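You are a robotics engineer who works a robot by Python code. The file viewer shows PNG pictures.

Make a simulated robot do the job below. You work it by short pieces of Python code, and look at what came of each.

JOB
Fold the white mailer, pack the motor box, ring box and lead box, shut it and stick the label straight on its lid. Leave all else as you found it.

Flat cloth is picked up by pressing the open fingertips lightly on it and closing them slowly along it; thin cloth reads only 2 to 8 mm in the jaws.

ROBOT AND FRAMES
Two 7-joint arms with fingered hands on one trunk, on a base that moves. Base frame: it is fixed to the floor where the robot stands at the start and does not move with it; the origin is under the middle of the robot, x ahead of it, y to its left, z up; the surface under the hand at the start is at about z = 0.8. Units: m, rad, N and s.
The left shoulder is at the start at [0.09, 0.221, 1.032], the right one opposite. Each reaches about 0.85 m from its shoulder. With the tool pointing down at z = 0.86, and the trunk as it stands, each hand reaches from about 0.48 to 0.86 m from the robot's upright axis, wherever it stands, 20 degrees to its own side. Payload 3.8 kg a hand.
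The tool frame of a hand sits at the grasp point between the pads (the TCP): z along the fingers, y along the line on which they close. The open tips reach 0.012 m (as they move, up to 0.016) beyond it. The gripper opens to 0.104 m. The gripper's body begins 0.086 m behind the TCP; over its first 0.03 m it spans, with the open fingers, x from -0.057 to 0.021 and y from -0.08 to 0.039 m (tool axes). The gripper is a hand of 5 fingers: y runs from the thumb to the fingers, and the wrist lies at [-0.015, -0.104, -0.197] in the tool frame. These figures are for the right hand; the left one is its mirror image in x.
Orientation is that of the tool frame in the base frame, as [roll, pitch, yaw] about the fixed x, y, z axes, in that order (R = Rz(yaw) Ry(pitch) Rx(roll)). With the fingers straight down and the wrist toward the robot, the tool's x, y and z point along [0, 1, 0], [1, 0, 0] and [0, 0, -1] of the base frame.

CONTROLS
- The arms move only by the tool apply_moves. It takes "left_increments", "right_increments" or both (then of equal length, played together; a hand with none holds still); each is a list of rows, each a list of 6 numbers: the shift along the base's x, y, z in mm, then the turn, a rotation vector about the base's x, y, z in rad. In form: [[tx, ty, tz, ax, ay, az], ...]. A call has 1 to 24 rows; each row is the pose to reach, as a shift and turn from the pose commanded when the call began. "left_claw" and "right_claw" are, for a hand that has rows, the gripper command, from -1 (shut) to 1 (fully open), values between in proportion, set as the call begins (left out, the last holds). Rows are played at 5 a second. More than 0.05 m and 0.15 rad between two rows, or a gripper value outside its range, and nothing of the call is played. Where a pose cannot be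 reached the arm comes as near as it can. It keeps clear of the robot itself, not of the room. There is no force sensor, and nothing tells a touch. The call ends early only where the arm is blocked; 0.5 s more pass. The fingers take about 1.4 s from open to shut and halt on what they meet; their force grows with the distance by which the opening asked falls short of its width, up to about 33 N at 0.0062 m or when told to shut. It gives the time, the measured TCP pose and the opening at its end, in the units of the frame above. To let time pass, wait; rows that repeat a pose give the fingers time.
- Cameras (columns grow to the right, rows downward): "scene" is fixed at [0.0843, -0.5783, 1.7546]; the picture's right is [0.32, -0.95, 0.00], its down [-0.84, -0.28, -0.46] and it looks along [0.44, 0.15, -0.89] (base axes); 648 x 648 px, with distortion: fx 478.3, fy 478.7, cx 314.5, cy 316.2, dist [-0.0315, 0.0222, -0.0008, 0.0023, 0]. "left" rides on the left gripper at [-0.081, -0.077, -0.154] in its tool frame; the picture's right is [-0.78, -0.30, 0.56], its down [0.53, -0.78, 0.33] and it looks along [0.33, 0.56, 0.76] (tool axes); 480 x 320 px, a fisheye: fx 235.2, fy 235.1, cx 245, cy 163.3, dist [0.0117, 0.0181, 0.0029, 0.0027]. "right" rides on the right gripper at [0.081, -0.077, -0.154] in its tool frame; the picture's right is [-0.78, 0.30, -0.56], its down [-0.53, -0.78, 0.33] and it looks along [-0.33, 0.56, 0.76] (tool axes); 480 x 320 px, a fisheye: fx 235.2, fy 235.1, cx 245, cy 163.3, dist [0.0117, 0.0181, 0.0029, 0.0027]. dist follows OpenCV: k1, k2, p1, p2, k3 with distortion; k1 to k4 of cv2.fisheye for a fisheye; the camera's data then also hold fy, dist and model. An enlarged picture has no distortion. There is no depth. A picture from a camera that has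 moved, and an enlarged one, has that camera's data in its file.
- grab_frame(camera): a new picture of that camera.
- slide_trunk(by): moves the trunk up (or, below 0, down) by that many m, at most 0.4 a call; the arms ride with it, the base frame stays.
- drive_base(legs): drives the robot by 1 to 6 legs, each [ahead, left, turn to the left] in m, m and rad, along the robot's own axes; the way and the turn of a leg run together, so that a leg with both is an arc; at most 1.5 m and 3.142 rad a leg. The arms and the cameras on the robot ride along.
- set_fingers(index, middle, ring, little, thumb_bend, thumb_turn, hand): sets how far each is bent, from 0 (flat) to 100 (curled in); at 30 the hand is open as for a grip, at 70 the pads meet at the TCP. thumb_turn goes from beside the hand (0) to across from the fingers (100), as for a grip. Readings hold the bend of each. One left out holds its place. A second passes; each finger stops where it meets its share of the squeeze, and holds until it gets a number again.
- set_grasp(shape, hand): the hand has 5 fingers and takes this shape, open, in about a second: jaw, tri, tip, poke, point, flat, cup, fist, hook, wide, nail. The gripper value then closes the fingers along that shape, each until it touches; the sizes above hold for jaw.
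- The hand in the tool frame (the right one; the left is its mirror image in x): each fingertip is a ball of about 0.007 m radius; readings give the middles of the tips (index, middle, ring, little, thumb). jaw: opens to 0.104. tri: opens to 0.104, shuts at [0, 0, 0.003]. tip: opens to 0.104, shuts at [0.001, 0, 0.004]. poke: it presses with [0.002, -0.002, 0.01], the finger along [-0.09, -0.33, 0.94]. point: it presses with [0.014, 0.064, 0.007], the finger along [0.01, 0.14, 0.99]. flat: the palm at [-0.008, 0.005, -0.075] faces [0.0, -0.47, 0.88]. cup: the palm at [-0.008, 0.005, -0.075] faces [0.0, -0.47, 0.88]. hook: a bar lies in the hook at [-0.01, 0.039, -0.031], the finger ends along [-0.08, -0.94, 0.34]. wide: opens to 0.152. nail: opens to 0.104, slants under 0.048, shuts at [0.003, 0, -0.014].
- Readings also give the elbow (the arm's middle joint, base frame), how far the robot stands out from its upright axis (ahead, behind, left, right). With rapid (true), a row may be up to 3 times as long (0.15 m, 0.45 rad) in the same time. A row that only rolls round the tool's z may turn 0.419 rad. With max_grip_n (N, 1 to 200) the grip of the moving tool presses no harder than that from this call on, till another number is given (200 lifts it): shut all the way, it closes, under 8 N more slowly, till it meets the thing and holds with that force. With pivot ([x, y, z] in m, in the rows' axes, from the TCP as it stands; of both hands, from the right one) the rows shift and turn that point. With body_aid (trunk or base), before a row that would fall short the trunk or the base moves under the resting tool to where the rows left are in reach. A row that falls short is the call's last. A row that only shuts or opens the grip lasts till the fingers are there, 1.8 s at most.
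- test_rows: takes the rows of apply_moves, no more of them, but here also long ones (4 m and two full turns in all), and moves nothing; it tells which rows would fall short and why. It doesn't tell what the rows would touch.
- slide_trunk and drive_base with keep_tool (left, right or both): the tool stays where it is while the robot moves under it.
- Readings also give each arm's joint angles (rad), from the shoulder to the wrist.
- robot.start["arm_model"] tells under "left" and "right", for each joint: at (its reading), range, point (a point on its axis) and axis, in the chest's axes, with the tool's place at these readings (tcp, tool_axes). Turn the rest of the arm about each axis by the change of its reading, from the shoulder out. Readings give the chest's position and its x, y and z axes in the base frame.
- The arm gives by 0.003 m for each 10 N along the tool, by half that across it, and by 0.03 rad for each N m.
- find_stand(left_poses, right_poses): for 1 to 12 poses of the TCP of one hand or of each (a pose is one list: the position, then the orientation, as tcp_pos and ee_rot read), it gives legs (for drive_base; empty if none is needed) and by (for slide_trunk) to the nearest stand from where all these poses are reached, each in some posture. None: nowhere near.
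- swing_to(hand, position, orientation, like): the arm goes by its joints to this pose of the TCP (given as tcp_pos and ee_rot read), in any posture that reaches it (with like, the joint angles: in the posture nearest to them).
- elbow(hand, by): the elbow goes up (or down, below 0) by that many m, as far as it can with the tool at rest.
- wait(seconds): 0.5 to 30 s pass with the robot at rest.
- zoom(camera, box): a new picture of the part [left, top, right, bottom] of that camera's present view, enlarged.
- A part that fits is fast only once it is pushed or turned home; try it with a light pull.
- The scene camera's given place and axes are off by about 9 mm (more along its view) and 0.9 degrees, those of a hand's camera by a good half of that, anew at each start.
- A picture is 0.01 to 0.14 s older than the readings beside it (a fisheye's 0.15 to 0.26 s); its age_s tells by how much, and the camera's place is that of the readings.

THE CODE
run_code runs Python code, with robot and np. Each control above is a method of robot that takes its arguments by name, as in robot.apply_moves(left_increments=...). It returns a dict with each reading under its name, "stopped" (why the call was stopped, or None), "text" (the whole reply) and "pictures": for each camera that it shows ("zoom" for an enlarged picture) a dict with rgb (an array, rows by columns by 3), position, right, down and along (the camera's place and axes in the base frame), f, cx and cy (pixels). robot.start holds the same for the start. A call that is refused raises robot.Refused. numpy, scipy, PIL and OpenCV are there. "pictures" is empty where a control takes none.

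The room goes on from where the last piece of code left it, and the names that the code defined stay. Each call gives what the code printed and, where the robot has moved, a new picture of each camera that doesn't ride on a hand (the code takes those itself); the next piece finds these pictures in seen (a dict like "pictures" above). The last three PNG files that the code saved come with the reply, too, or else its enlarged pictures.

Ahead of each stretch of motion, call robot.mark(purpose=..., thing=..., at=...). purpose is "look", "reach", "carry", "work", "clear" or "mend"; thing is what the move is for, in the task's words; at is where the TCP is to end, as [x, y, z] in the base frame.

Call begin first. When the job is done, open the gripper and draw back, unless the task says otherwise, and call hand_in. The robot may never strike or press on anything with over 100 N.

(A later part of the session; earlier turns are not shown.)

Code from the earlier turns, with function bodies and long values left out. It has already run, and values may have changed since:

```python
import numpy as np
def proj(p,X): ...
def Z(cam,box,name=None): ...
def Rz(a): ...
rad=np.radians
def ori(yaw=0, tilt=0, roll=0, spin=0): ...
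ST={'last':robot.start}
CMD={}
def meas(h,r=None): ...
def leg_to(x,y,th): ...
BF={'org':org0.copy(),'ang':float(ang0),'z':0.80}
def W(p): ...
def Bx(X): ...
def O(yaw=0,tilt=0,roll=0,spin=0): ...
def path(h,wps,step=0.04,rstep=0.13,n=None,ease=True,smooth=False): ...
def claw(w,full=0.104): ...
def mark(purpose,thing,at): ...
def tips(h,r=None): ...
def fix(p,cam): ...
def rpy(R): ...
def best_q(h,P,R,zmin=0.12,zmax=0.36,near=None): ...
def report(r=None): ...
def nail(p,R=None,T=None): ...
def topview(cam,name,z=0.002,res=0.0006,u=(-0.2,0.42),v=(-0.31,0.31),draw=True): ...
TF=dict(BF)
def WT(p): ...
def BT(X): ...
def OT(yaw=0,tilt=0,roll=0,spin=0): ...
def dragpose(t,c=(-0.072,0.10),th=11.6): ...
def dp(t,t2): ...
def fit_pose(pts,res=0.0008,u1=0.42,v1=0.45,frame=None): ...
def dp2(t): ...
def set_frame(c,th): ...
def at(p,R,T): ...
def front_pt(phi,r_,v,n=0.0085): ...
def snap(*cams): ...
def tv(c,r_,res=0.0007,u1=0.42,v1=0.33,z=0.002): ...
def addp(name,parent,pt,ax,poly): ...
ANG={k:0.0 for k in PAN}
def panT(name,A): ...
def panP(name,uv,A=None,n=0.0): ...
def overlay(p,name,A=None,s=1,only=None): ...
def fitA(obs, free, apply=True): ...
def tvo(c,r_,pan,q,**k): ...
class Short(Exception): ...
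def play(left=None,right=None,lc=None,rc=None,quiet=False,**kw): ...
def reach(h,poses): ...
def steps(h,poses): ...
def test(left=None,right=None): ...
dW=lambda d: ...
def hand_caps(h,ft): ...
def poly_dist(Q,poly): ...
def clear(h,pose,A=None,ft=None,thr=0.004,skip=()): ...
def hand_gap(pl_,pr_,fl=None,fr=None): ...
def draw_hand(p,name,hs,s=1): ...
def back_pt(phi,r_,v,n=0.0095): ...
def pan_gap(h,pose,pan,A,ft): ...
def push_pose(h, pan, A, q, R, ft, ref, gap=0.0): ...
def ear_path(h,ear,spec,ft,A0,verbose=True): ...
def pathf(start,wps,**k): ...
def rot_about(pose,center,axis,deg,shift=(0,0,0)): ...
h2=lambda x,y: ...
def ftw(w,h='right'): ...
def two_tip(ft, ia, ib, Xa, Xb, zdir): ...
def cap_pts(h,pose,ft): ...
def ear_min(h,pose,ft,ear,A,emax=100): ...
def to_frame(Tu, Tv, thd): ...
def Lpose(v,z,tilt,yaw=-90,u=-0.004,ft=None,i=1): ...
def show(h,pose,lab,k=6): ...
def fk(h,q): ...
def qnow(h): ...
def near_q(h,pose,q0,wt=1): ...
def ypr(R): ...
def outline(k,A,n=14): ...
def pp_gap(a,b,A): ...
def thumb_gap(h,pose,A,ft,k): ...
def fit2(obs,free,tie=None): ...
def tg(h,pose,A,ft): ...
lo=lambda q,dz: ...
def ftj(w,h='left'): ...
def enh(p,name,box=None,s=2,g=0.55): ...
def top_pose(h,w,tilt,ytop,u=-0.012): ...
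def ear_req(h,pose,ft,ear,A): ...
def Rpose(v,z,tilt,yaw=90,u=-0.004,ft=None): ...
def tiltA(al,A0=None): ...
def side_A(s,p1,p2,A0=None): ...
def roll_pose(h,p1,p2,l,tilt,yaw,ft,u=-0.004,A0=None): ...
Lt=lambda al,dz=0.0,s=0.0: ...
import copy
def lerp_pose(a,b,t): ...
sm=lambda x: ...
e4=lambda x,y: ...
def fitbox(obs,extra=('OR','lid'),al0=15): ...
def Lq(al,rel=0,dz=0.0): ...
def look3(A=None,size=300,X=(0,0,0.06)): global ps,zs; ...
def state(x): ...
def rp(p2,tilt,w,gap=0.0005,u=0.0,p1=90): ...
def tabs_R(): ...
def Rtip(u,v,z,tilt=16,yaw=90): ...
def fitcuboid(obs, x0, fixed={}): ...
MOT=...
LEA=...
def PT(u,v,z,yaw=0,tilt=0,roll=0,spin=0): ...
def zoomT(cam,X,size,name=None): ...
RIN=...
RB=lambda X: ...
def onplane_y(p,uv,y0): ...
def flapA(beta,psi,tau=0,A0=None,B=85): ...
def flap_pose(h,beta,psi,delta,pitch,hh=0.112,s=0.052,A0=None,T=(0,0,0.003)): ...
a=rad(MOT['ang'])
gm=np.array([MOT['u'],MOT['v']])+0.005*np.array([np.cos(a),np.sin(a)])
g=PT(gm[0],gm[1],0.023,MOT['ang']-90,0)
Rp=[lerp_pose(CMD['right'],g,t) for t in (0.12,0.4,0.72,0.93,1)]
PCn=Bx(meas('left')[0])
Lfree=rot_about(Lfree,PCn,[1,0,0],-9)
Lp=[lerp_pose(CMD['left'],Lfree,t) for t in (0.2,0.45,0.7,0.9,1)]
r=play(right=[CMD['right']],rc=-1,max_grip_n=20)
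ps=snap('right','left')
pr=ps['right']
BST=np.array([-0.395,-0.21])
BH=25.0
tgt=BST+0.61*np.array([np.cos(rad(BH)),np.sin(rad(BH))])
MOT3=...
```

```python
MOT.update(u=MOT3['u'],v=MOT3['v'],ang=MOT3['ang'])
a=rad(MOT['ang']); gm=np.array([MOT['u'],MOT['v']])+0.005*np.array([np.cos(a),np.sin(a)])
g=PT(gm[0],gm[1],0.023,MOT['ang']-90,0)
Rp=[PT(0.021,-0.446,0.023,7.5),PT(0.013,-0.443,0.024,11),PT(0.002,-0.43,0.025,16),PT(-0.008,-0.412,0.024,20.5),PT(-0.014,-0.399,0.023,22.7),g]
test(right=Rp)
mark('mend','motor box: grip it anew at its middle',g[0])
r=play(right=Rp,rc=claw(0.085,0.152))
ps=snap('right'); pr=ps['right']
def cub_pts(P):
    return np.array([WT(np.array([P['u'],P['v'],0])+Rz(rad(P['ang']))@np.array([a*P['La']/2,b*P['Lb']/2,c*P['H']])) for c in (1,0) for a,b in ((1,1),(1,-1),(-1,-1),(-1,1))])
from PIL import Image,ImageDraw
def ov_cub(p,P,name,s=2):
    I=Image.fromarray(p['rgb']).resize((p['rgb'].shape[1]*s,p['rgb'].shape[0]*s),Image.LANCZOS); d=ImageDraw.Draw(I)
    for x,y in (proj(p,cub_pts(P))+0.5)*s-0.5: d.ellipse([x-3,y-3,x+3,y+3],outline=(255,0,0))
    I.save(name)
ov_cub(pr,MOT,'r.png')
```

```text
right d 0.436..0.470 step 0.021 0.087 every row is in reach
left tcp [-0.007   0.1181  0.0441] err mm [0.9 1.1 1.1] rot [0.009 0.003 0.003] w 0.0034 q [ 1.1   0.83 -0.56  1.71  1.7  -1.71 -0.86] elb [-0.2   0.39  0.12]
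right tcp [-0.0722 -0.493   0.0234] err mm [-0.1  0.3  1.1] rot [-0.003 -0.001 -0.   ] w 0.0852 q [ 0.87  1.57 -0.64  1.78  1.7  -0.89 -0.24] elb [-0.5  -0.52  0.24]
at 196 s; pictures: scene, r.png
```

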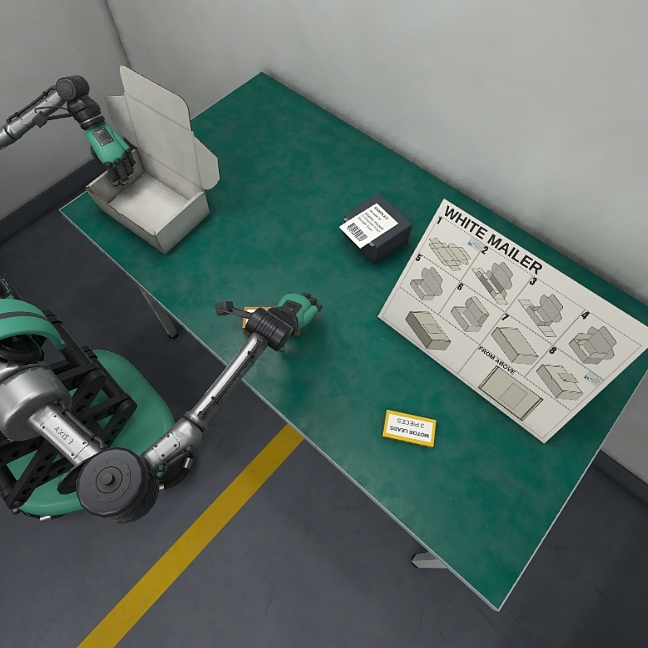

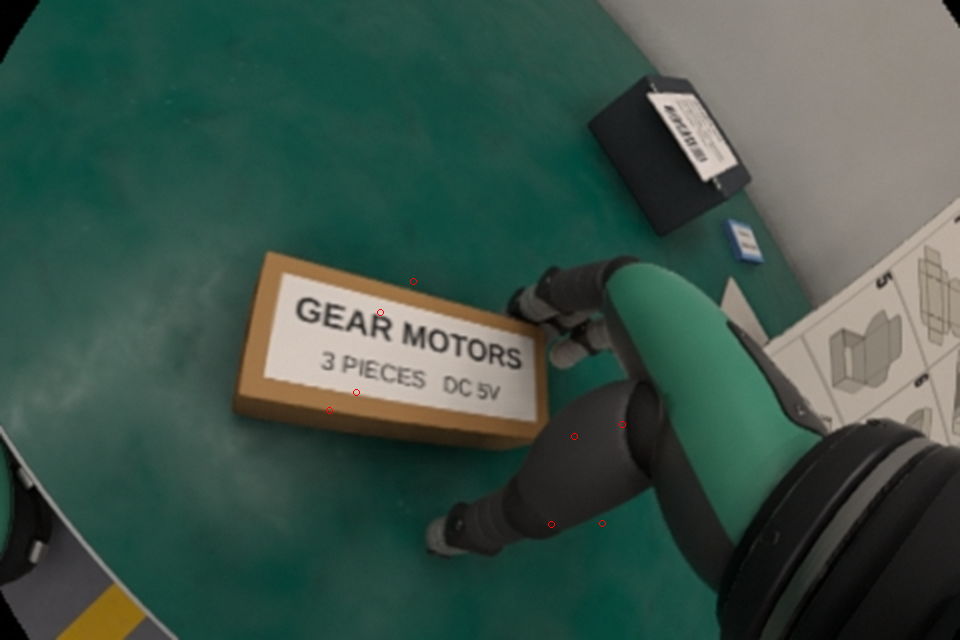

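```python
MOT4=fitcuboid([(pr,h2(267,252),(1,-1,1)),(pr,h2(236,395),(1,1,1)),(pr,h2(232,411),(1,1,0)),(pr,h2(545,327),(-1,-1,1))],MOT,fixed=dict(La=MOT['La'],Lb=MOT['Lb'],H=MOT['H']))
zm=fix(Z('scene',[222,270,330,378],'zm.png'),'scene'); z1=zoomT('right',[-0.005,-0.39,0.02],150,'z1.png')
P,R=meas('right'); print(((cub_pts(MOT4)-P)@R).round(4)); print(np.round(ST['last']['right_fingertips'],4),ST['last']['right_bend'])
z2=zoomT('left',[-0.02,-0.38,0.02],60,'z2.png')
```

```text
{'La': 0.1251, 'Lb': 0.0517, 'H': 0.0353, 'u': -0.0323, 'v': -0.3571, 'ang': 134.356} res [0.4 0.8 0.7 0.3]
[[ 0.0914 -0.0472 -0.0116]
 [ 0.1102  0.001  -0.0116]
 [-0.0064  0.0465 -0.0112]
 [-0.0252 -0.0017 -0.0112]
 [ 0.0915 -0.0472  0.0238]
 [ 0.1103  0.001   0.0237]
 [-0.0063  0.0465  0.0241]
 [-0.0251 -0.0017  0.0241]]
[[ 0.0062  0.0501  0.0045]
 [-0.0106  0.0496  0.0039]
 [-0.0276  0.0504 -0.0002]
 [-0.0424  0.0586 -0.0199]
 [ 0.0014 -0.0508  0.0029]] [37.0, 37.0, 37.0, 30.0, 37.0, 98.0]
at 196 s; pictures: zm.png, z1.png, z2.png
```

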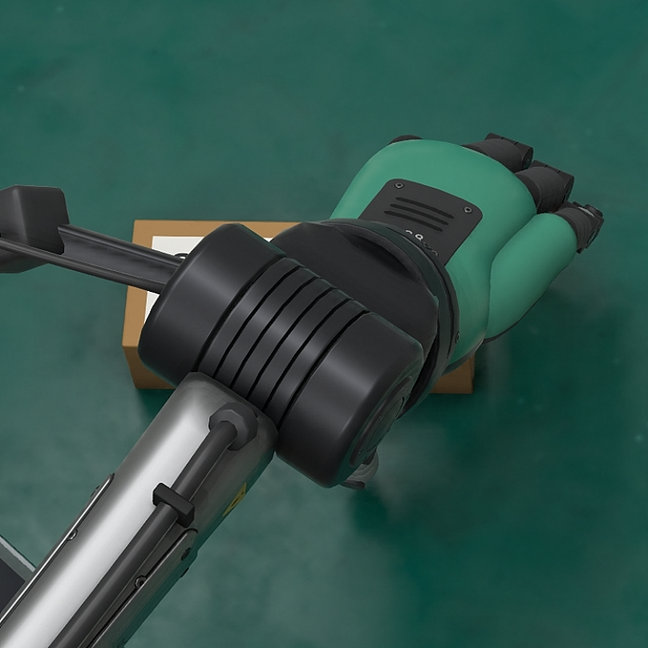

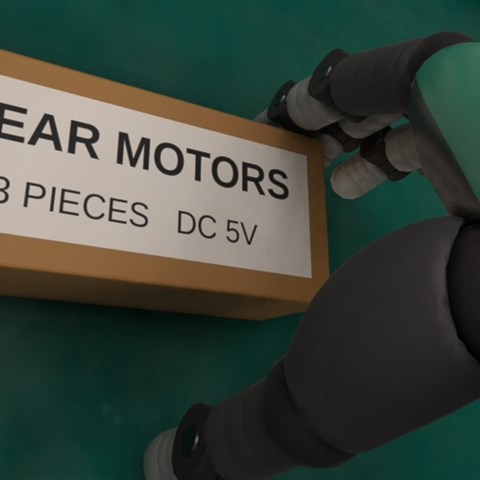

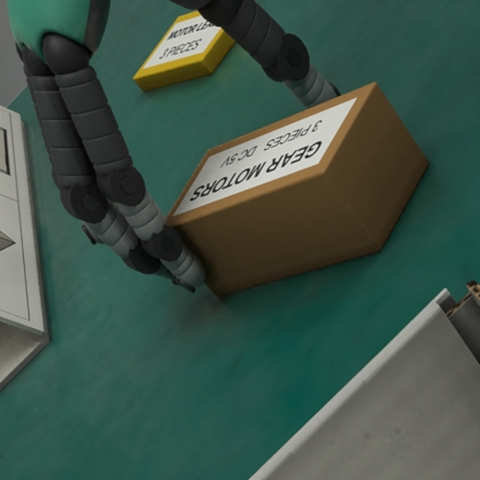

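```python
MOT.update(u=MOT4['u'],v=MOT4['v'],ang=MOT4['ang'])
def MP(a_,b_,yaw=0,z=0.023,P=None):
    P=P or MOT; a=rad(P['ang']); c=np.array([P['u'],P['v']])+a_*np.array([np.cos(a),np.sin(a)])+b_*np.array([np.sin(a),-np.cos(a)])
    return PT(c[0],c[1],z,P['ang']-90+yaw)
Rp=[MP(-0.047,-0.009,-15),MP(-0.052,-0.003,-9),MP(-0.046,0.0,-4),MP(-0.025,0,-1),MP(-0.003,0),MP(0.005,0)]
a=rad(MOT['ang']); Mx=np.array([[np.cos(a),np.sin(a)],[np.sin(a),-np.cos(a)]])
ft=np.array(ST['last']['right_fingertips'])
for p in [meas('right')]+Rp: print(((BT(ft@p[1].T+p[0])[:,:2]-[MOT['u'],MOT['v']])@Mx.T).round(3).tolist())
test(right=Rp)
mark('mend','motor box: grip it anew at its middle',Rp[-1][0])
r=play(right=Rp)
ps=snap('right'); pr=ps['right']; ov_cub(pr,MOT,'r.png')
```

```text
[[-0.052, 0.034], [-0.068, 0.027], [-0.084, 0.022], [-0.1, 0.024], [-0.02, -0.062]]
[[-0.054, 0.041], [-0.07, 0.036], [-0.087, 0.033], [-0.103, 0.037], [-0.032, -0.058]]
[[-0.054, 0.047], [-0.07, 0.044], [-0.087, 0.042], [-0.103, 0.048], [-0.043, -0.053]]
[[-0.043, 0.05], [-0.06, 0.049], [-0.077, 0.048], [-0.092, 0.055], [-0.041, -0.051]]
[[-0.02, 0.05], [-0.036, 0.049], [-0.053, 0.05], [-0.068, 0.058], [-0.023, -0.051]]
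[[0.003, 0.05], [-0.014, 0.05], [-0.031, 0.05], [-0.045, 0.059], [-0.002, -0.051]]
[[0.011, 0.05], [-0.006, 0.05], [-0.023, 0.05], [-0.037, 0.059], [0.006, -0.051]]
right d 0.433..0.475 step 0.022 0.110 every row is in reach
left tcp [-0.0069  0.118   0.0441] err mm [1.1 1.  1.1] rot [0.008 0.004 0.003] w 0.0034 q [ 1.1   0.83 -0.57  1.7   1.7  -1.71 -0.86] elb [-0.2   0.39  0.12]
right tcp [-0.0858 -0.45    0.0218] err mm [-0.6 -2.4 -0.5] rot [-0.002 -0.004  0.002] w 0.0829 q [ 0.91  1.52 -0.67  1.79  1.89 -0.99 -0.64] elb [-0.49 -0.52  0.23]
at 198 s; pictures: scene, r.png
```

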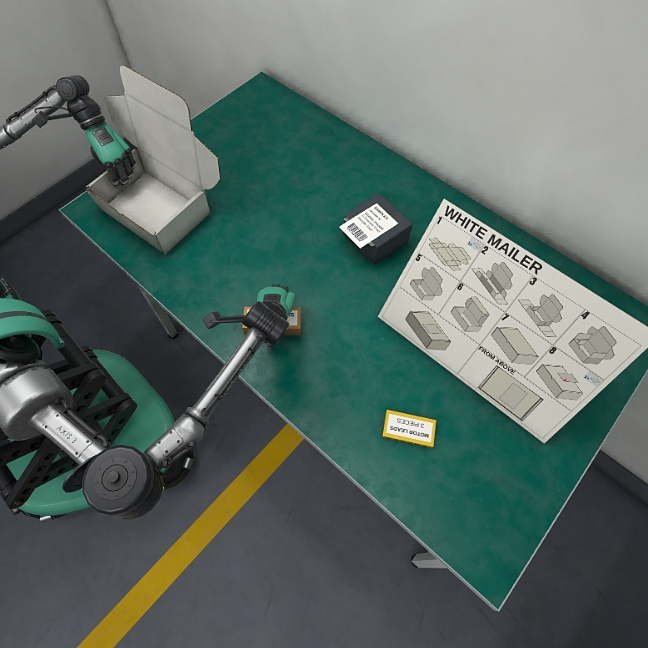

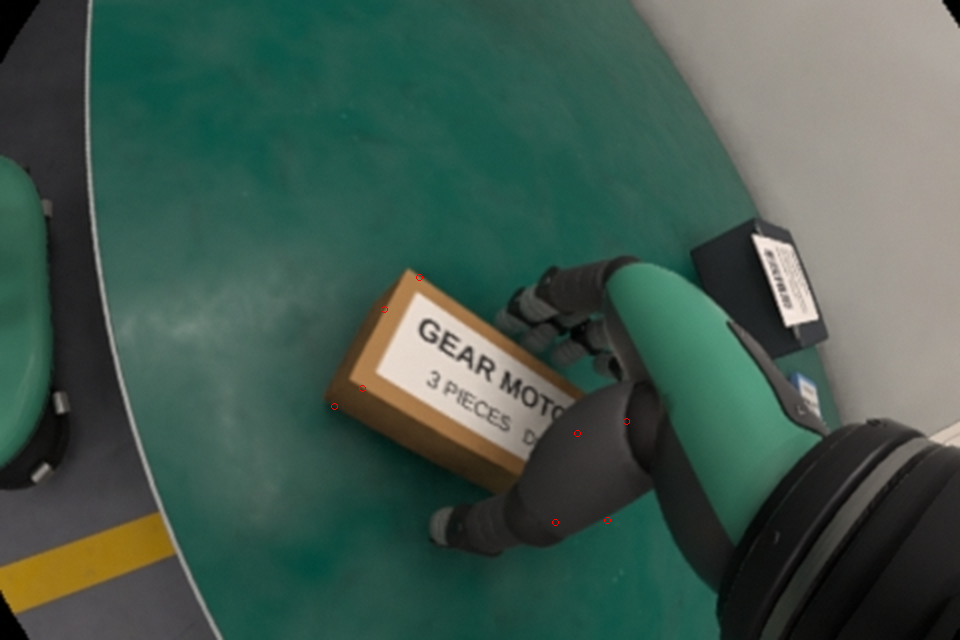

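```python
r=play(right=[CMD['right']],rc=-1,max_grip_n=20)
ft=np.array(r['right_fingertips']); p=meas('right'); print(((BT(ft@p[1].T+p[0])[:,:2]-[MOT['u'],MOT['v']])@Mx.T).round(4).tolist(),r['right_bend'])
ps=snap('right'); pr=ps['right']; ov_cub(pr,MOT,'r.png')
```

```text
left tcp [-0.0071  0.1179  0.0441] err mm [0.9 0.9 1.1] rot [0.011 0.002 0.002] w 0.0033 q [ 1.1   0.83 -0.57  1.7   1.7  -1.71 -0.86] elb [-0.2   0.39  0.12]
right tcp [-0.0858 -0.4502  0.0217] err mm [-0.6 -2.6 -0.6] rot [-0.001 -0.004 -0.   ] w 0.0446 q [ 0.91  1.52 -0.67  1.79  1.89 -0.99 -0.64] elb [-0.49 -0.52  0.23]
[[0.0088, 0.0289], [-0.0083, 0.028], [-0.0247, 0.0276], [-0.0405, 0.0269], [0.0043, -0.0316]] [52.0, 52.0, 53.0, 55.0, 55.0, 100.0]
at 200 s; pictures: scene, r.png
```

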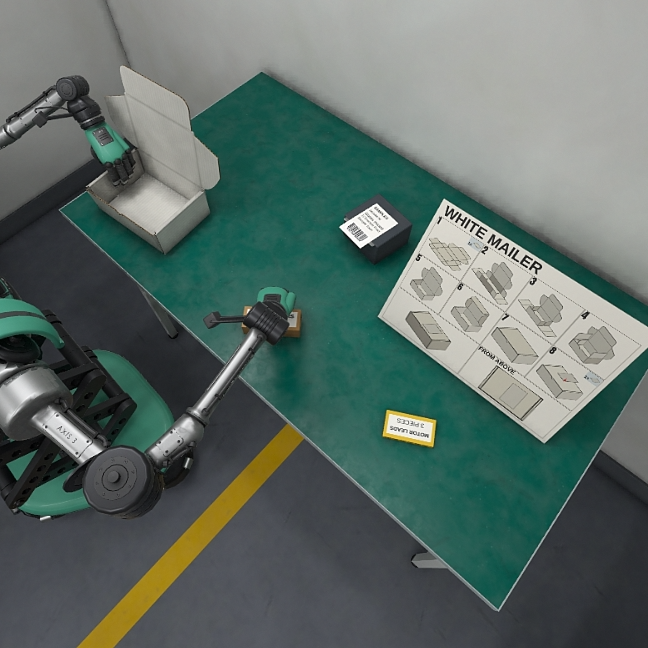

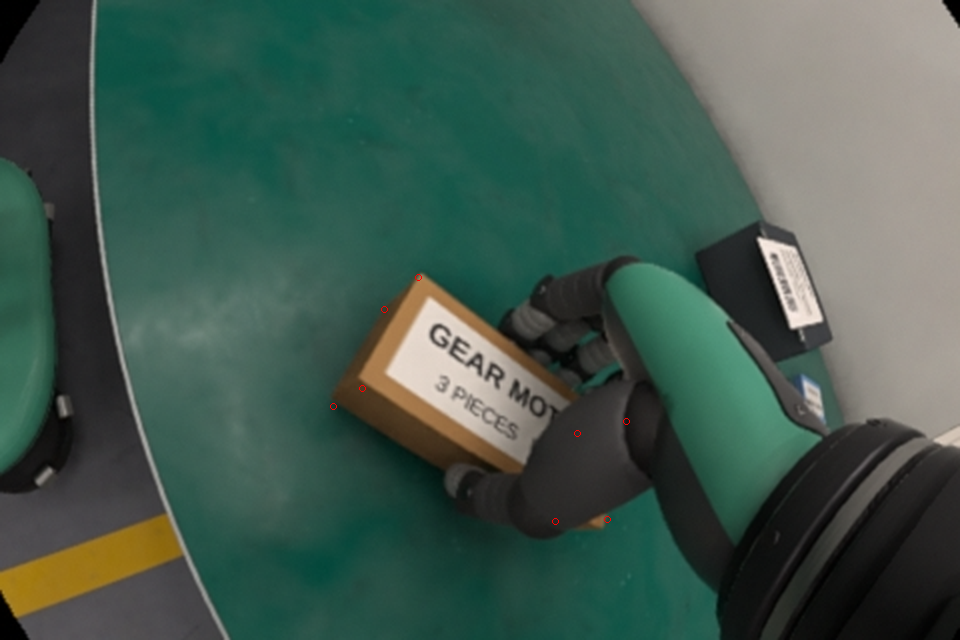

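```python
ANG.update(OR=90.5,SR=84,IR=95.5,lid=-2)
M,fr=to_frame(tgt[0],tgt[1],BH)
BFs=copy.deepcopy(BF)
def with_frame(s,fn):
    o0=np.array([*BFs['org'],0]); 
    BF['org']=(BFs['org']+(fr[0][:2]-BFs['org'])*s); BF['ang']=BFs['ang']+(fr[1]-BFs['ang'])*s
    try: return fn()
    finally: BF.update(copy.deepcopy(BFs))
above=with_frame(1,lambda:(W([0.0,-0.034,0.125]),O(0,0)))
pre=with_frame(1,lambda:(W([-0.035,-0.17,0.14]),O(6,0)))
c=BT(CMD['right'][0])
wps=[PT(c[0]+0.003,c[1]+0.005,0.06,44),PT(0.04,-0.28,0.125,38),pre,above]
Rp=path('right',wps,step=0.04,smooth=True); n=len(Rp); print(n)
ss=[sm((i+1)/(n-3)) for i in range(n)]
Lp=[M(s,CMD['left']) for s in ss]
for s,p,l in zip(ss,Rp,Lp): print(round(s,2),with_frame(s,lambda:(Bx(p[0]).round(3),clear('right',p,ANG,None,0.03),hand_gap(l,p))))
test(left=Lp,right=Rp)
test(right=Rp[-6:]+[with_frame(1,lambda:(W([0.005,-0.034,z]),O(0,0))) for z in (0.09,0.06,0.026)])
```

```text
16
0.02 (array([-0.088, -0.443,  0.052]), '', 'm1-i1 466')
0.06 (array([-0.093, -0.431,  0.074]), '', 'm1-i1 458')
0.14 (array([-0.094, -0.411,  0.095]), '', 'm1-i2 441')
0.23 (array([-0.091, -0.384,  0.113]), '', 'm1-i2 419')
0.33 (array([-0.089, -0.355,  0.124]), '', 'm1-i2 393')
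0.44 (array([-0.088, -0.326,  0.128]), '', 'm1-i2 367')
0.56 (array([-0.079, -0.296,  0.132]), '', 'm1-i2 339')
0.67 (array([-0.065, -0.266,  0.135]), '', 'm1-i2 312')
0.77 (array([-0.05 , -0.237,  0.138]), '', 'm1-i2 286')
0.86 (array([-0.037, -0.21 ,  0.139]), '', 'm1-i3 262')
0.94 (array([-0.028, -0.185,  0.14 ]), '', 'm1-i3 239')
0.98 (array([-0.023, -0.159,  0.14 ]), '', 'm1-i3 216')
1.0 (array([-0.015, -0.131,  0.137]), '', 'm1-i3 190')
1.0 (array([-0.007, -0.101,  0.134]), '', 'm1-i3 162')
1.0 (array([-0.002, -0.068,  0.13 ]), '', 'r1-i3 132')
1.0 (array([ 0.   , -0.034,  0.125]), 'lid:m1+29', 'r1-i3 100')
left d 0.454..0.574 step 0.019 0.031 every row is in reach
right d 0.433..0.589 step 0.043 0.029 every row is in reach
right d 0.575..0.589 step 0.343 0.227 every row is in reach
at 200 s; pictures: scene
```

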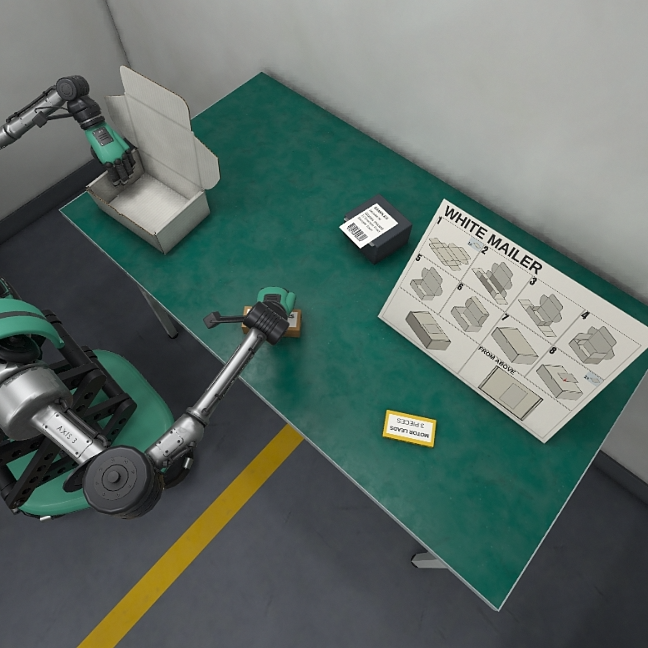

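```python
above=with_frame(1,lambda:(W([-0.02,-0.045,0.128]),O(0,0)))
pre=with_frame(1,lambda:(W([-0.06,-0.17,0.14]),O(6,0)))
wps=[PT(c[0]+0.003,c[1]+0.005,0.06,44),PT(0.04,-0.28,0.125,38),pre,above]
Rp=path('right',wps,step=0.04,smooth=True); n=len(Rp)
ss=[sm((i+1)/(n-2)) for i in range(n)]
Lp=[M(s,CMD['left']) for s in ss]
mark('carry','motor box',Rp[-1][0])
r=play(left=Lp,right=Rp)
BF['org']=fr[0][:2].copy(); BF['ang']=fr[1]
look3(size=220)
```

```text
left tcp [0.1352 0.0269 0.0432] err mm [0.5 0.8 0.2] rot [0.002 0.003 0.006] w 0.0033 q [ 1.46  0.39 -0.72  0.99  1.43 -1.58 -0.88] elb [-0.13  0.26  0.16]
right tcp [ 0.1666 -0.1331  0.1252] err mm [ 0.8  0.2 -2.8] rot [-0.001 -0.003 -0.   ] w 0.0436 q [ 1.69  0.25 -1.    1.11  0.98 -1.34  0.29] elb [-0.2  -0.32  0.21]
at 204 s; pictures: scene, l.png, r.png, zs.png
```

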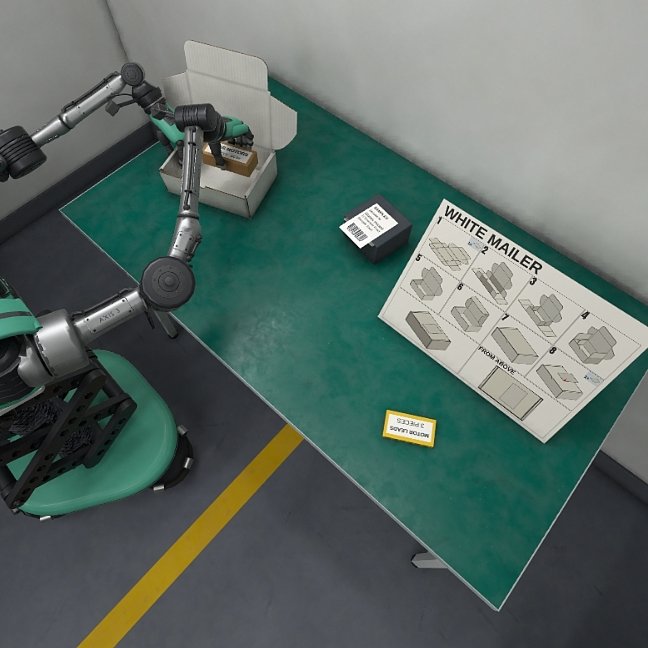

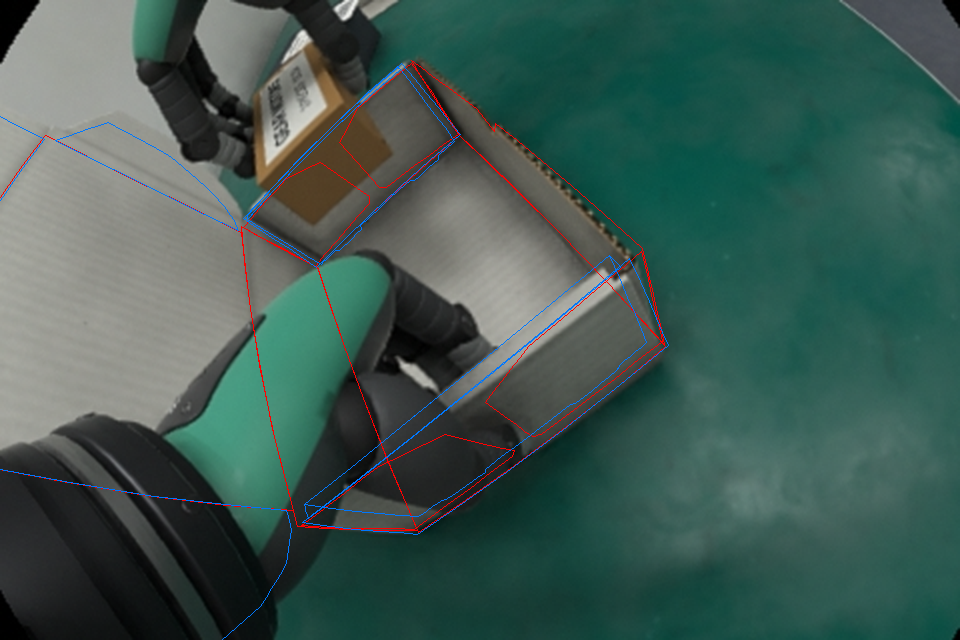

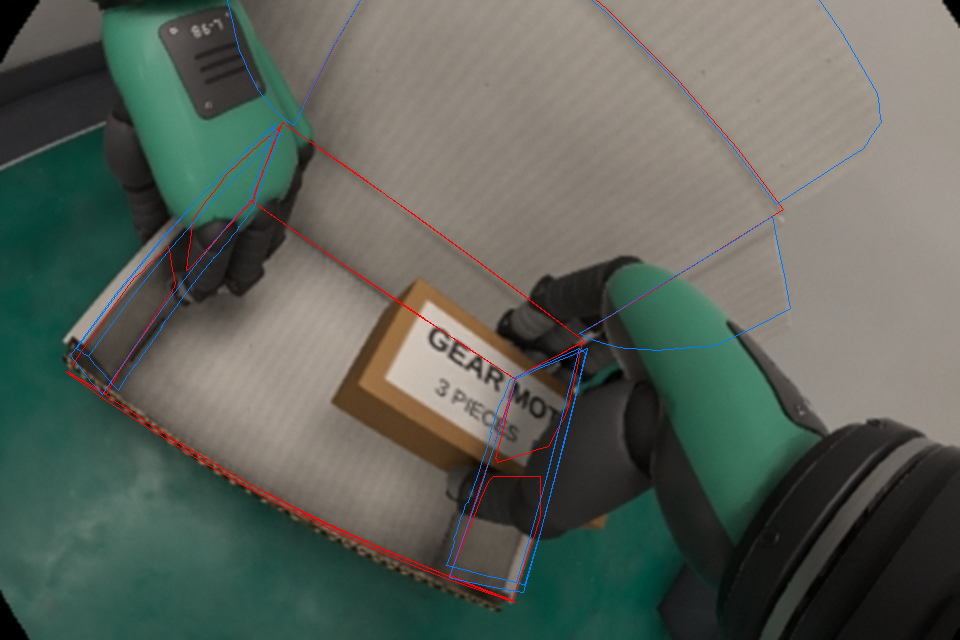

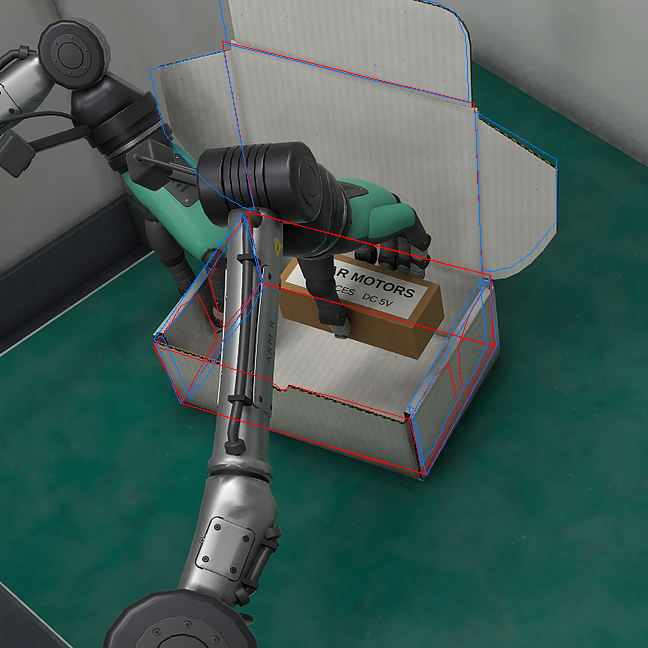

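```python
def PB(u,v,z,yaw=0,tilt=0,roll=0): return (W([u,v,z]),O(yaw,tilt,roll))
Rp=path('right',[PB(0.0,-0.034,0.105),PB(0.005,-0.033,0.07),PB(0.005,-0.033,0.034)],step=0.024,smooth=True)+[PB(0.005,-0.033,0.028),PB(0.005,-0.033,0.0255)]
for p in Rp: print(Bx(p[0]).round(3),clear('right',p,ANG,ftj(0.07,'right'),0.015),hand_gap(CMD['left'],p))
test(right=Rp)
mark('carry','motor box',Rp[-1][0])
r=play(right=Rp)
ps=snap('left','right')
```

```text
[-0.006 -0.037  0.116]  r1-i3 96
[ 0.002 -0.034  0.098]  r1-i3 88
[ 0.005 -0.033  0.074] B:m2+14 lid:m2+14 r1-i3 85
[ 0.005 -0.033  0.053] B:m2+12 lid:m1+12 palm-cam 84
[ 0.005 -0.033  0.034] B:m1+10 lid:m1+12 palm-cam 72
[ 0.005 -0.033  0.028] base:i3+14 B:m1+10 lid:m1+14 palm-cam 68
[ 0.005 -0.033  0.025] base:i3+11 B:m1+10 table:i3+14 palm-cam 66
right d 0.570..0.576 step 0.024 0.000 every row is in reach
left tcp [-0.0073  0.1175  0.0432] err mm [0.6 0.5 0.2] rot [0.003 0.002 0.006] w 0.0033 q [ 1.46  0.39 -0.72  0.99  1.43 -1.58 -0.88] elb [-0.2   0.41  0.16]
right tcp [ 0.0072 -0.0336  0.0244] err mm [ 2.2 -0.6 -1.1] rot [-0.001 -0.003  0.002] w 0.0436 q [ 1.55  0.16 -1.04  0.98  0.89 -1.15  0.26] elb [-0.42 -0.1   0.17]
at 205 s; pictures: scene, l.png, r.png
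```

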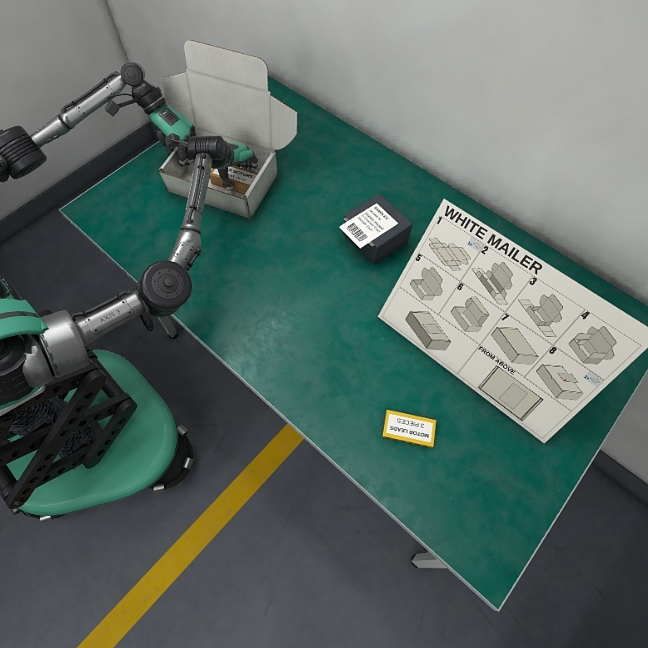

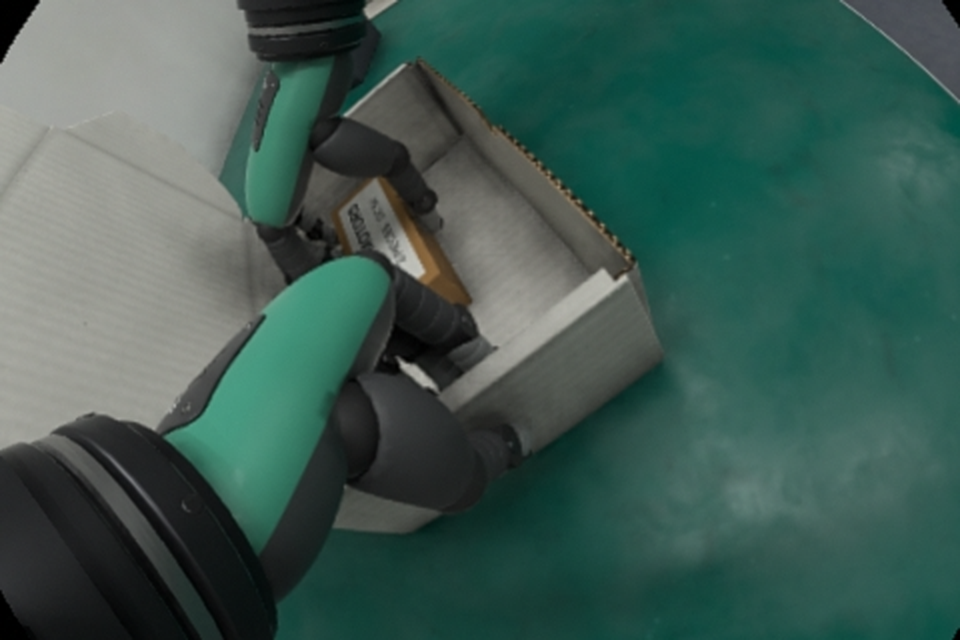

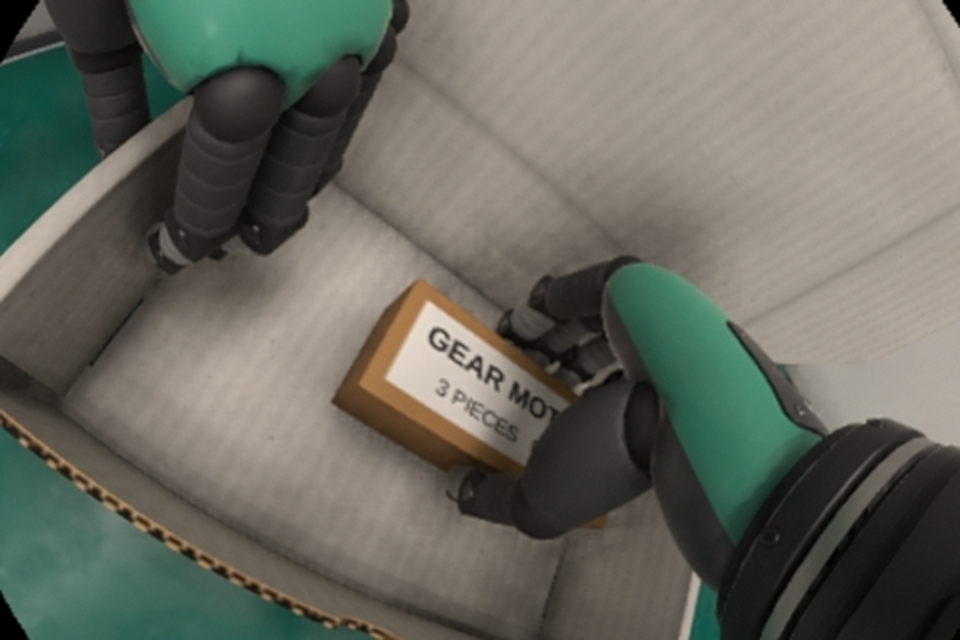

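```python
def robot_T():
    x,y,t=ST['last']['robot x, y, heading']; return BT([x,y,0])[:2],t-TF['ang']
def G_drive(s):
    # rigid motion (base frame) of the robot after share s of the planned leg
    x,y,t=ST['last']['robot x, y, heading']; a=LEG[2]*s
    V=np.array([[np.sin(a),-(1-np.cos(a))],[1-np.cos(a),np.sin(a)]])/a if abs(a)>1e-6 else np.eye(2)
    d=Rz(t)[:2,:2]@V@np.array(LEG[:2])*s; o=np.array([x,y,0]); G=Rz(a)
    return lambda pose:(G@(pose[0]-o)+o+np.array([*d,0]),G@pose[1])
b=WT([*BST,0]); LEG=leg_to(b[0],b[1],TF['ang']+rad(BH)); print(LEG)
x,y,t=ST['last']['robot x, y, heading']
def PR(a,l,z,R):  # pose in the robot's own frame, z over the table
    x,y,t=ST['last']['robot x, y, heading']; return (np.array([x,y,TF['z']+z])+Rz(t)@np.array([a,l,0]),Rz(t)@R)
Rflap=Rz(-BF['ang'])@flap_pose('left',-7,0,-25,25)[0][1]
Lw=PR(0.63,0.29,0.20,Rflap); Rw=PR(0.63,-0.42,0.15,ori(-48,0,-4))
Lp=path('left',[(CMD['left'][0]+[0,0,0.062],CMD['left'][1]),lerp_pose((W([-0.03,0.19,0.17]),CMD['left'][1]),(W([-0.03,0.19,0.17]),Lw[1]),0.3),Lw],step=0.035,smooth=True)
Rp=path('right',[PB(0.002,-0.033,0.095),PB(-0.03,-0.07,0.135,-6),lerp_pose(PB(-0.03,-0.07,0.15,-6),Rw,0.5),Rw],step=0.04,smooth=True)
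print(len(Lp),len(Rp))
for i,p in enumerate(Lp): print('L',Bx(p[0]).round(3),clear('left',p,ANG,ftj(0.045,'left'),0.015),hand_gap(p,Rp[min(i,len(Rp)-1)]))
for p in Rp[:9]: print('R',Bx(p[0]).round(3),clear('right',p,ANG,ftj(0.066,'right'),0.015))
test(left=Lp,right=Rp)
for s in (0,0.25,0.5,0.75,1):
    G=G_drive(s); print(s,'L',BT(G(Lw)[0]).round(3),clear('left',G(Lw),ANG,ftj(0.045,'left'),0.08),'R',BT(G(Rw)[0]).round(3),'wrist',BT(G(Rw)[0]+G(Rw)[1]@np.array([-0.015,-0.104,-0.197])).round(3))
```

```text
[0.10357350067663246, -0.2624444397812159, 0.4324545719331797]
19 15
L [-0.008  0.117  0.073] IL:i3+15 palm-cam 68
L [-0.008  0.117  0.099]  palm-cam 71
L [-0.009  0.119  0.117]  palm-cam 85
L [-0.013  0.13   0.133]  palm-cam 117
L [-0.019  0.148  0.147]  palm-cam 146
L [-0.025  0.168  0.159]  i1-cam 175
L [-0.029  0.185  0.168]  i1-cam 212
L [-0.03   0.197  0.173]  i1-cam 250
L [-0.029  0.208  0.178]  i1-cam 289
L [-0.027  0.218  0.182]  i1-cam 330
L [-0.024  0.229  0.186]  i2-cam 369
L [-0.019  0.238  0.189]  i2-cam 408
L [-0.013  0.247  0.192]  i2-cam 448
L [-0.007  0.254  0.194]  i3-cam 487
L [0.001 0.26  0.196]  i3-cam 525
L [0.009 0.266 0.198]  i3-cam 533
L [0.018 0.27  0.199]  i3-cam 541
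L [0.028 0.273 0.199]  t3-cam 547
L [0.039 0.276 0.199]  t3-cam 552
R [ 0.004 -0.033  0.059] B:m2+14 lid:m1+14
R [ 0.003 -0.033  0.087] 
R [-0.005 -0.04   0.113] 
R [-0.026 -0.065  0.133] 
R [-0.046 -0.089  0.139] 
R [-0.068 -0.118  0.143] 
R [-0.091 -0.149  0.147] 
R [-0.115 -0.181  0.149] 
R [-0.138 -0.212  0.15 ] 
left d 0.421..0.577 step 0.030 0.127 every row is in reach
right d 0.489..0.575 step 0.040 0.119 every row is in reach
0 L [0.077 0.314 0.2  ]  R [ 0.079 -0.396  0.15 ] wrist [ 0.009 -0.32   0.348]
0.25 L [0.071 0.316 0.2  ]  R [ 0.15  -0.389  0.15 ] wrist [ 0.072 -0.321  0.348]
0.5 L [0.065 0.318 0.2  ]  R [ 0.22  -0.375  0.15 ] wrist [ 0.135 -0.316  0.348]
0.75 L [0.059 0.319 0.2  ]  R [ 0.288 -0.353  0.15 ] wrist [ 0.197 -0.304  0.348]
1 L [0.053 0.319 0.2  ]  R [ 0.353 -0.324  0.15 ] wrist [ 0.257 -0.285  0.348]
at 205 s; pictures: scene
```

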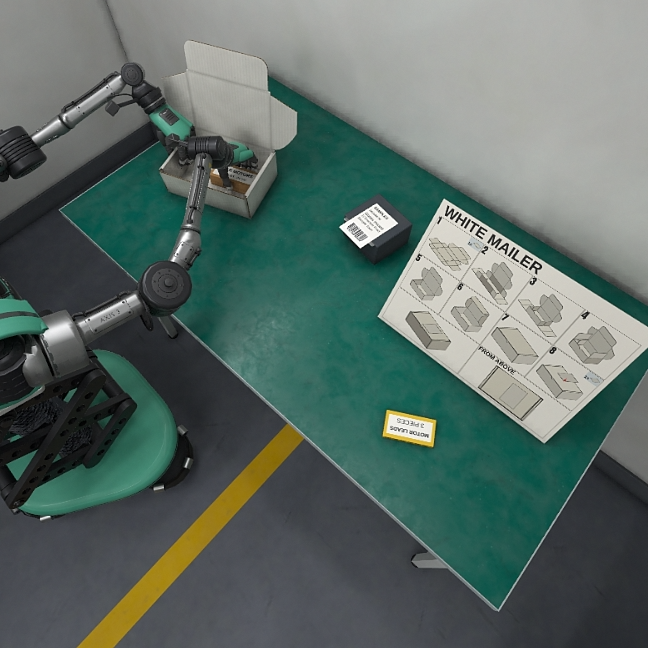

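```python
mark('clear','motor box',Rp[2][0])
r=play(left=[CMD['left']],right=[CMD['right']],lc=claw(0.045),rc=claw(0.068,0.152),max_grip_n=200)
assert r['right_gripper_width']>0.06 and r['left_gripper_width']>0.035
Rp=path('right',[PB(0.002,-0.033,0.095),PB(-0.03,-0.07,0.135,-6),lerp_pose(PB(-0.03,-0.07,0.15,-6),Rw,0.5),Rw],n=len(Lp),smooth=True)
r=play(left=Lp,right=Rp)
look3(size=220)
```

```text
left tcp [-0.0071  0.1193  0.042 ] err mm [ 0.9  2.3 -1. ] rot [0.003 0.002 0.006] w 0.0441 q [ 1.46  0.4  -0.72  0.99  1.43 -1.58 -0.88] elb [-0.2   0.41  0.16]
right tcp [ 0.0075 -0.0337  0.0239] err mm [ 2.5 -0.7 -1.6] rot [-0.001 -0.003  0.002] w 0.0681 q [ 1.55  0.16 -1.04  0.98  0.89 -1.15  0.26] elb [-0.42 -0.1   0.17]
left tcp [0.0394 0.2769 0.1988] err mm [ 0.3  1.2 -0.5] rot [-0.002  0.008 -0.001] w 0.0451 q [ 0.65  1.03  0.03  1.85  1.4  -0.86  1.01] elb [-0.3   0.63  0.11]
right tcp [-0.2586 -0.3705  0.1477] err mm [-0.1 -1.5 -1.6] rot [ 0.     0.004 -0.002] w 0.0682 q [ 1.61  0.94 -0.92  1.48  0.72 -1.81  1.03] elb [-0.59 -0.25  0.21]
at 211 s; pictures: scene, l.png, r.png, zs.png
```

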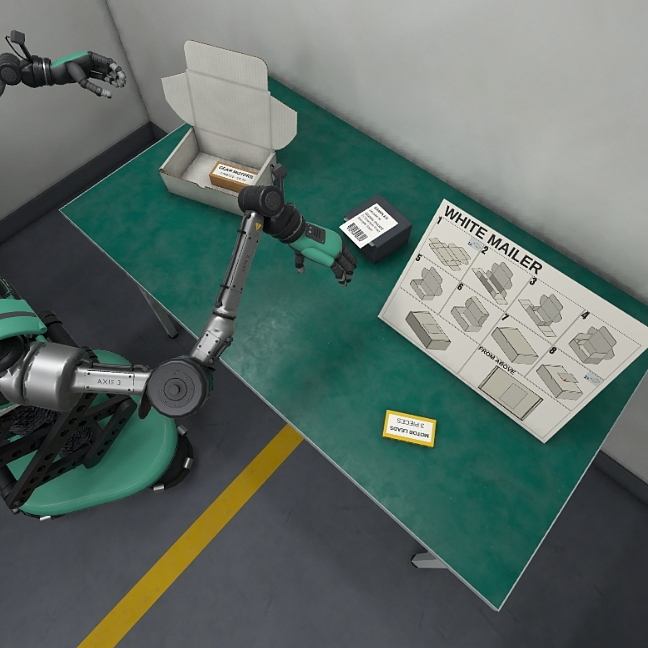

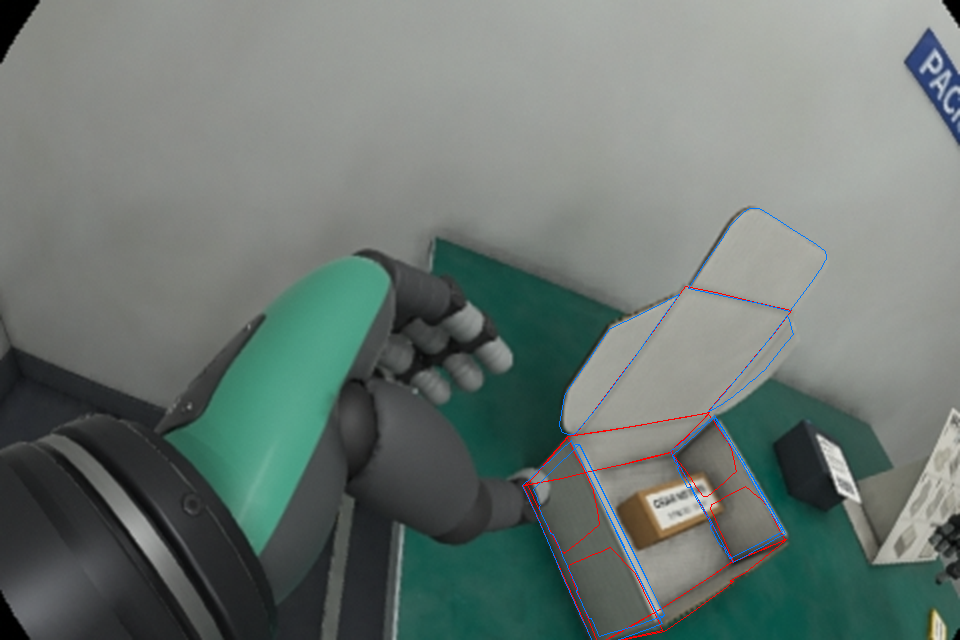

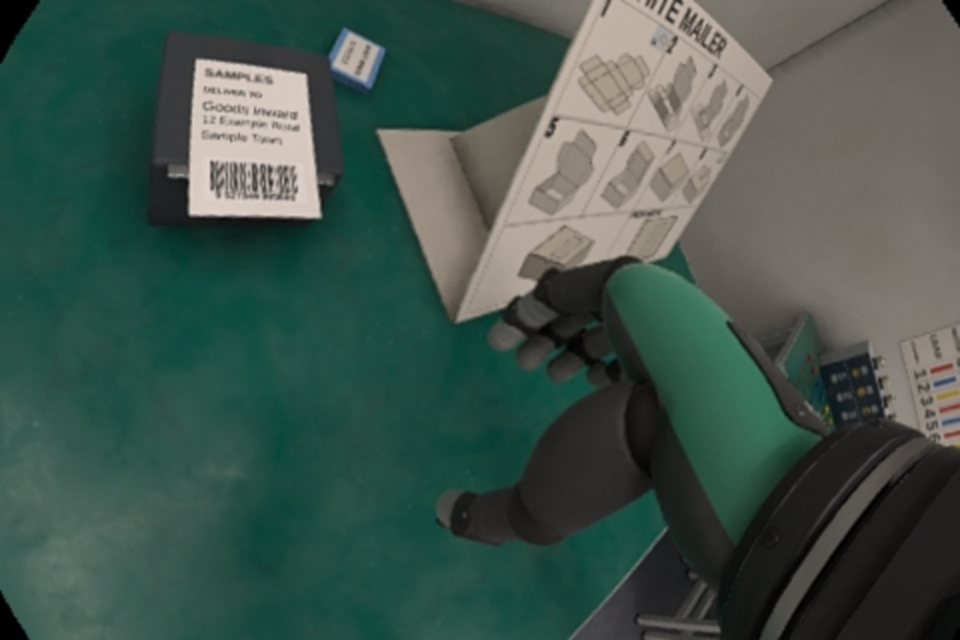

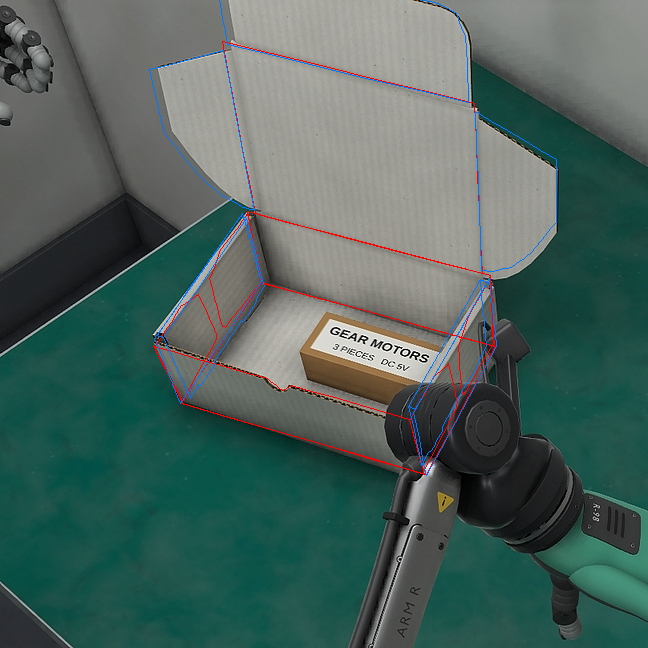

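```python
zr=zoomT('right',[0.42,-0.50,0.01],70,'zr.png')
G1=G_drive(1); o1,R1=G1((np.zeros(3),np.eye(3))); Gi=lambda pose:(R1.T@(pose[0]-o1),R1.T@pose[1])
print('elbow after',BT(G1((np.array(ST['last']['right_elbow']),np.eye(3)))[0]).round(3),BT(G1((np.array(ST['last']['left_elbow']),np.eye(3)))[0]).round(3))
ringg=PT(RIN['u'],RIN['v'],0.012,-30,0,-10)
wps=[PT(0.40,-0.44,0.12,-28,0,-10),PT(RIN['u'],RIN['v']+0.008,0.06,-30,0,-10),ringg]
P1=path('right',[Gi(p) for p in wps],smooth=True); test(right=P1)
q=qnow('right')
def seg_d(a,b,c,d,n=30):
    X=a+(b-a)*np.linspace(0,1,n)[:,None]; Y=c+(d-c)*np.linspace(0,1,n)[:,None]; return np.linalg.norm(X[:,None]-Y[None],axis=-1).min()
CARD=(np.array([0.146,-0.511,0]),np.array([0.299,-0.505,0.264]))
for p in P1:
    q=near_q('right',p,q); pts=BT(np.array([G1((X,np.eye(3)))[0] for X in fk('right',q)[2]]))
    print(BT(G1(p)[0]).round(3),q.round(2),'elb',pts[3].round(2),'wr',pts[5].round(2),'forearm-card %.3f'%seg_d(pts[3],pts[5],*CARD))
for nm,p in [('lead',PT(LEA['u'],LEA['v'],0.012,32)),('ring place',PB(0.005,0.07,0.015,0,0,-10)),('lead place',PB(0.005,-0.035,0.05))]:
    b,d=best_q('right',*Gi(p),zmin=0.05); print(nm,'d %.3f'%d,b and (round(b[0],2),b[1].round(2)))
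```

```text
elbow after [ 0.047 -0.495  0.208] [-0.436  0.29   0.111]
right d 0.508..0.565 step 0.037 0.037 every row is in reach
[ 0.365 -0.354  0.148] [ 1.6   0.96 -0.89  1.43  0.7  -1.79  0.97] elb [ 0.04 -0.5   0.21] wr [ 0.27 -0.31  0.35] forearm-card 0.165
[ 0.377 -0.383  0.142] [ 1.59  0.98 -0.88  1.37  0.67 -1.76  0.91] elb [ 0.04 -0.51  0.21] wr [ 0.29 -0.33  0.34] forearm-card 0.150
[ 0.389 -0.413  0.132] [ 1.58  0.99 -0.88  1.3   0.65 -1.72  0.86] elb [ 0.04 -0.51  0.21] wr [ 0.3  -0.35  0.33] forearm-card 0.132
[ 0.4   -0.441  0.119] [ 1.57  1.   -0.88  1.21  0.62 -1.67  0.82] elb [ 0.04 -0.51  0.21] wr [ 0.32 -0.38  0.32] forearm-card 0.112
[ 0.412 -0.469  0.098] [ 1.54  1.01 -0.88  1.14  0.62 -1.59  0.8 ] elb [ 0.03 -0.51  0.2 ] wr [ 0.33 -0.4   0.29] forearm-card 0.086
[ 0.421 -0.489  0.069] [ 1.51  1.02 -0.91  1.08  0.64 -1.5   0.8 ] elb [ 0.03 -0.52  0.2 ] wr [ 0.34 -0.42  0.27] forearm-card 0.065
[ 0.422 -0.497  0.042] [ 1.45  1.03 -0.89  1.07  0.63 -1.45  0.82] elb [ 0.03 -0.52  0.19] wr [ 0.34 -0.43  0.24] forearm-card 0.056
[ 0.421 -0.501  0.012] [ 1.37  1.02 -0.86  1.06  0.62 -1.4   0.84] elb [ 0.03 -0.52  0.18] wr [ 0.34 -0.43  0.21] forearm-card 0.050
lead d 0.444 (np.float64(0.39), array([-0.76,  0.51,  1.57,  1.75,  1.7 , -1.55, -0.99]))
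ring place d 0.525 (np.float64(0.47), array([ 1.76,  0.07, -1.54,  1.33,  0.81, -1.52,  1.21]))
lead place d 0.456 (np.float64(0.75), array([ 2.08,  0.49, -1.81,  1.69,  1.12, -1.2 ,  1.33]))
at 211 s; pictures: scene, zr.png
```

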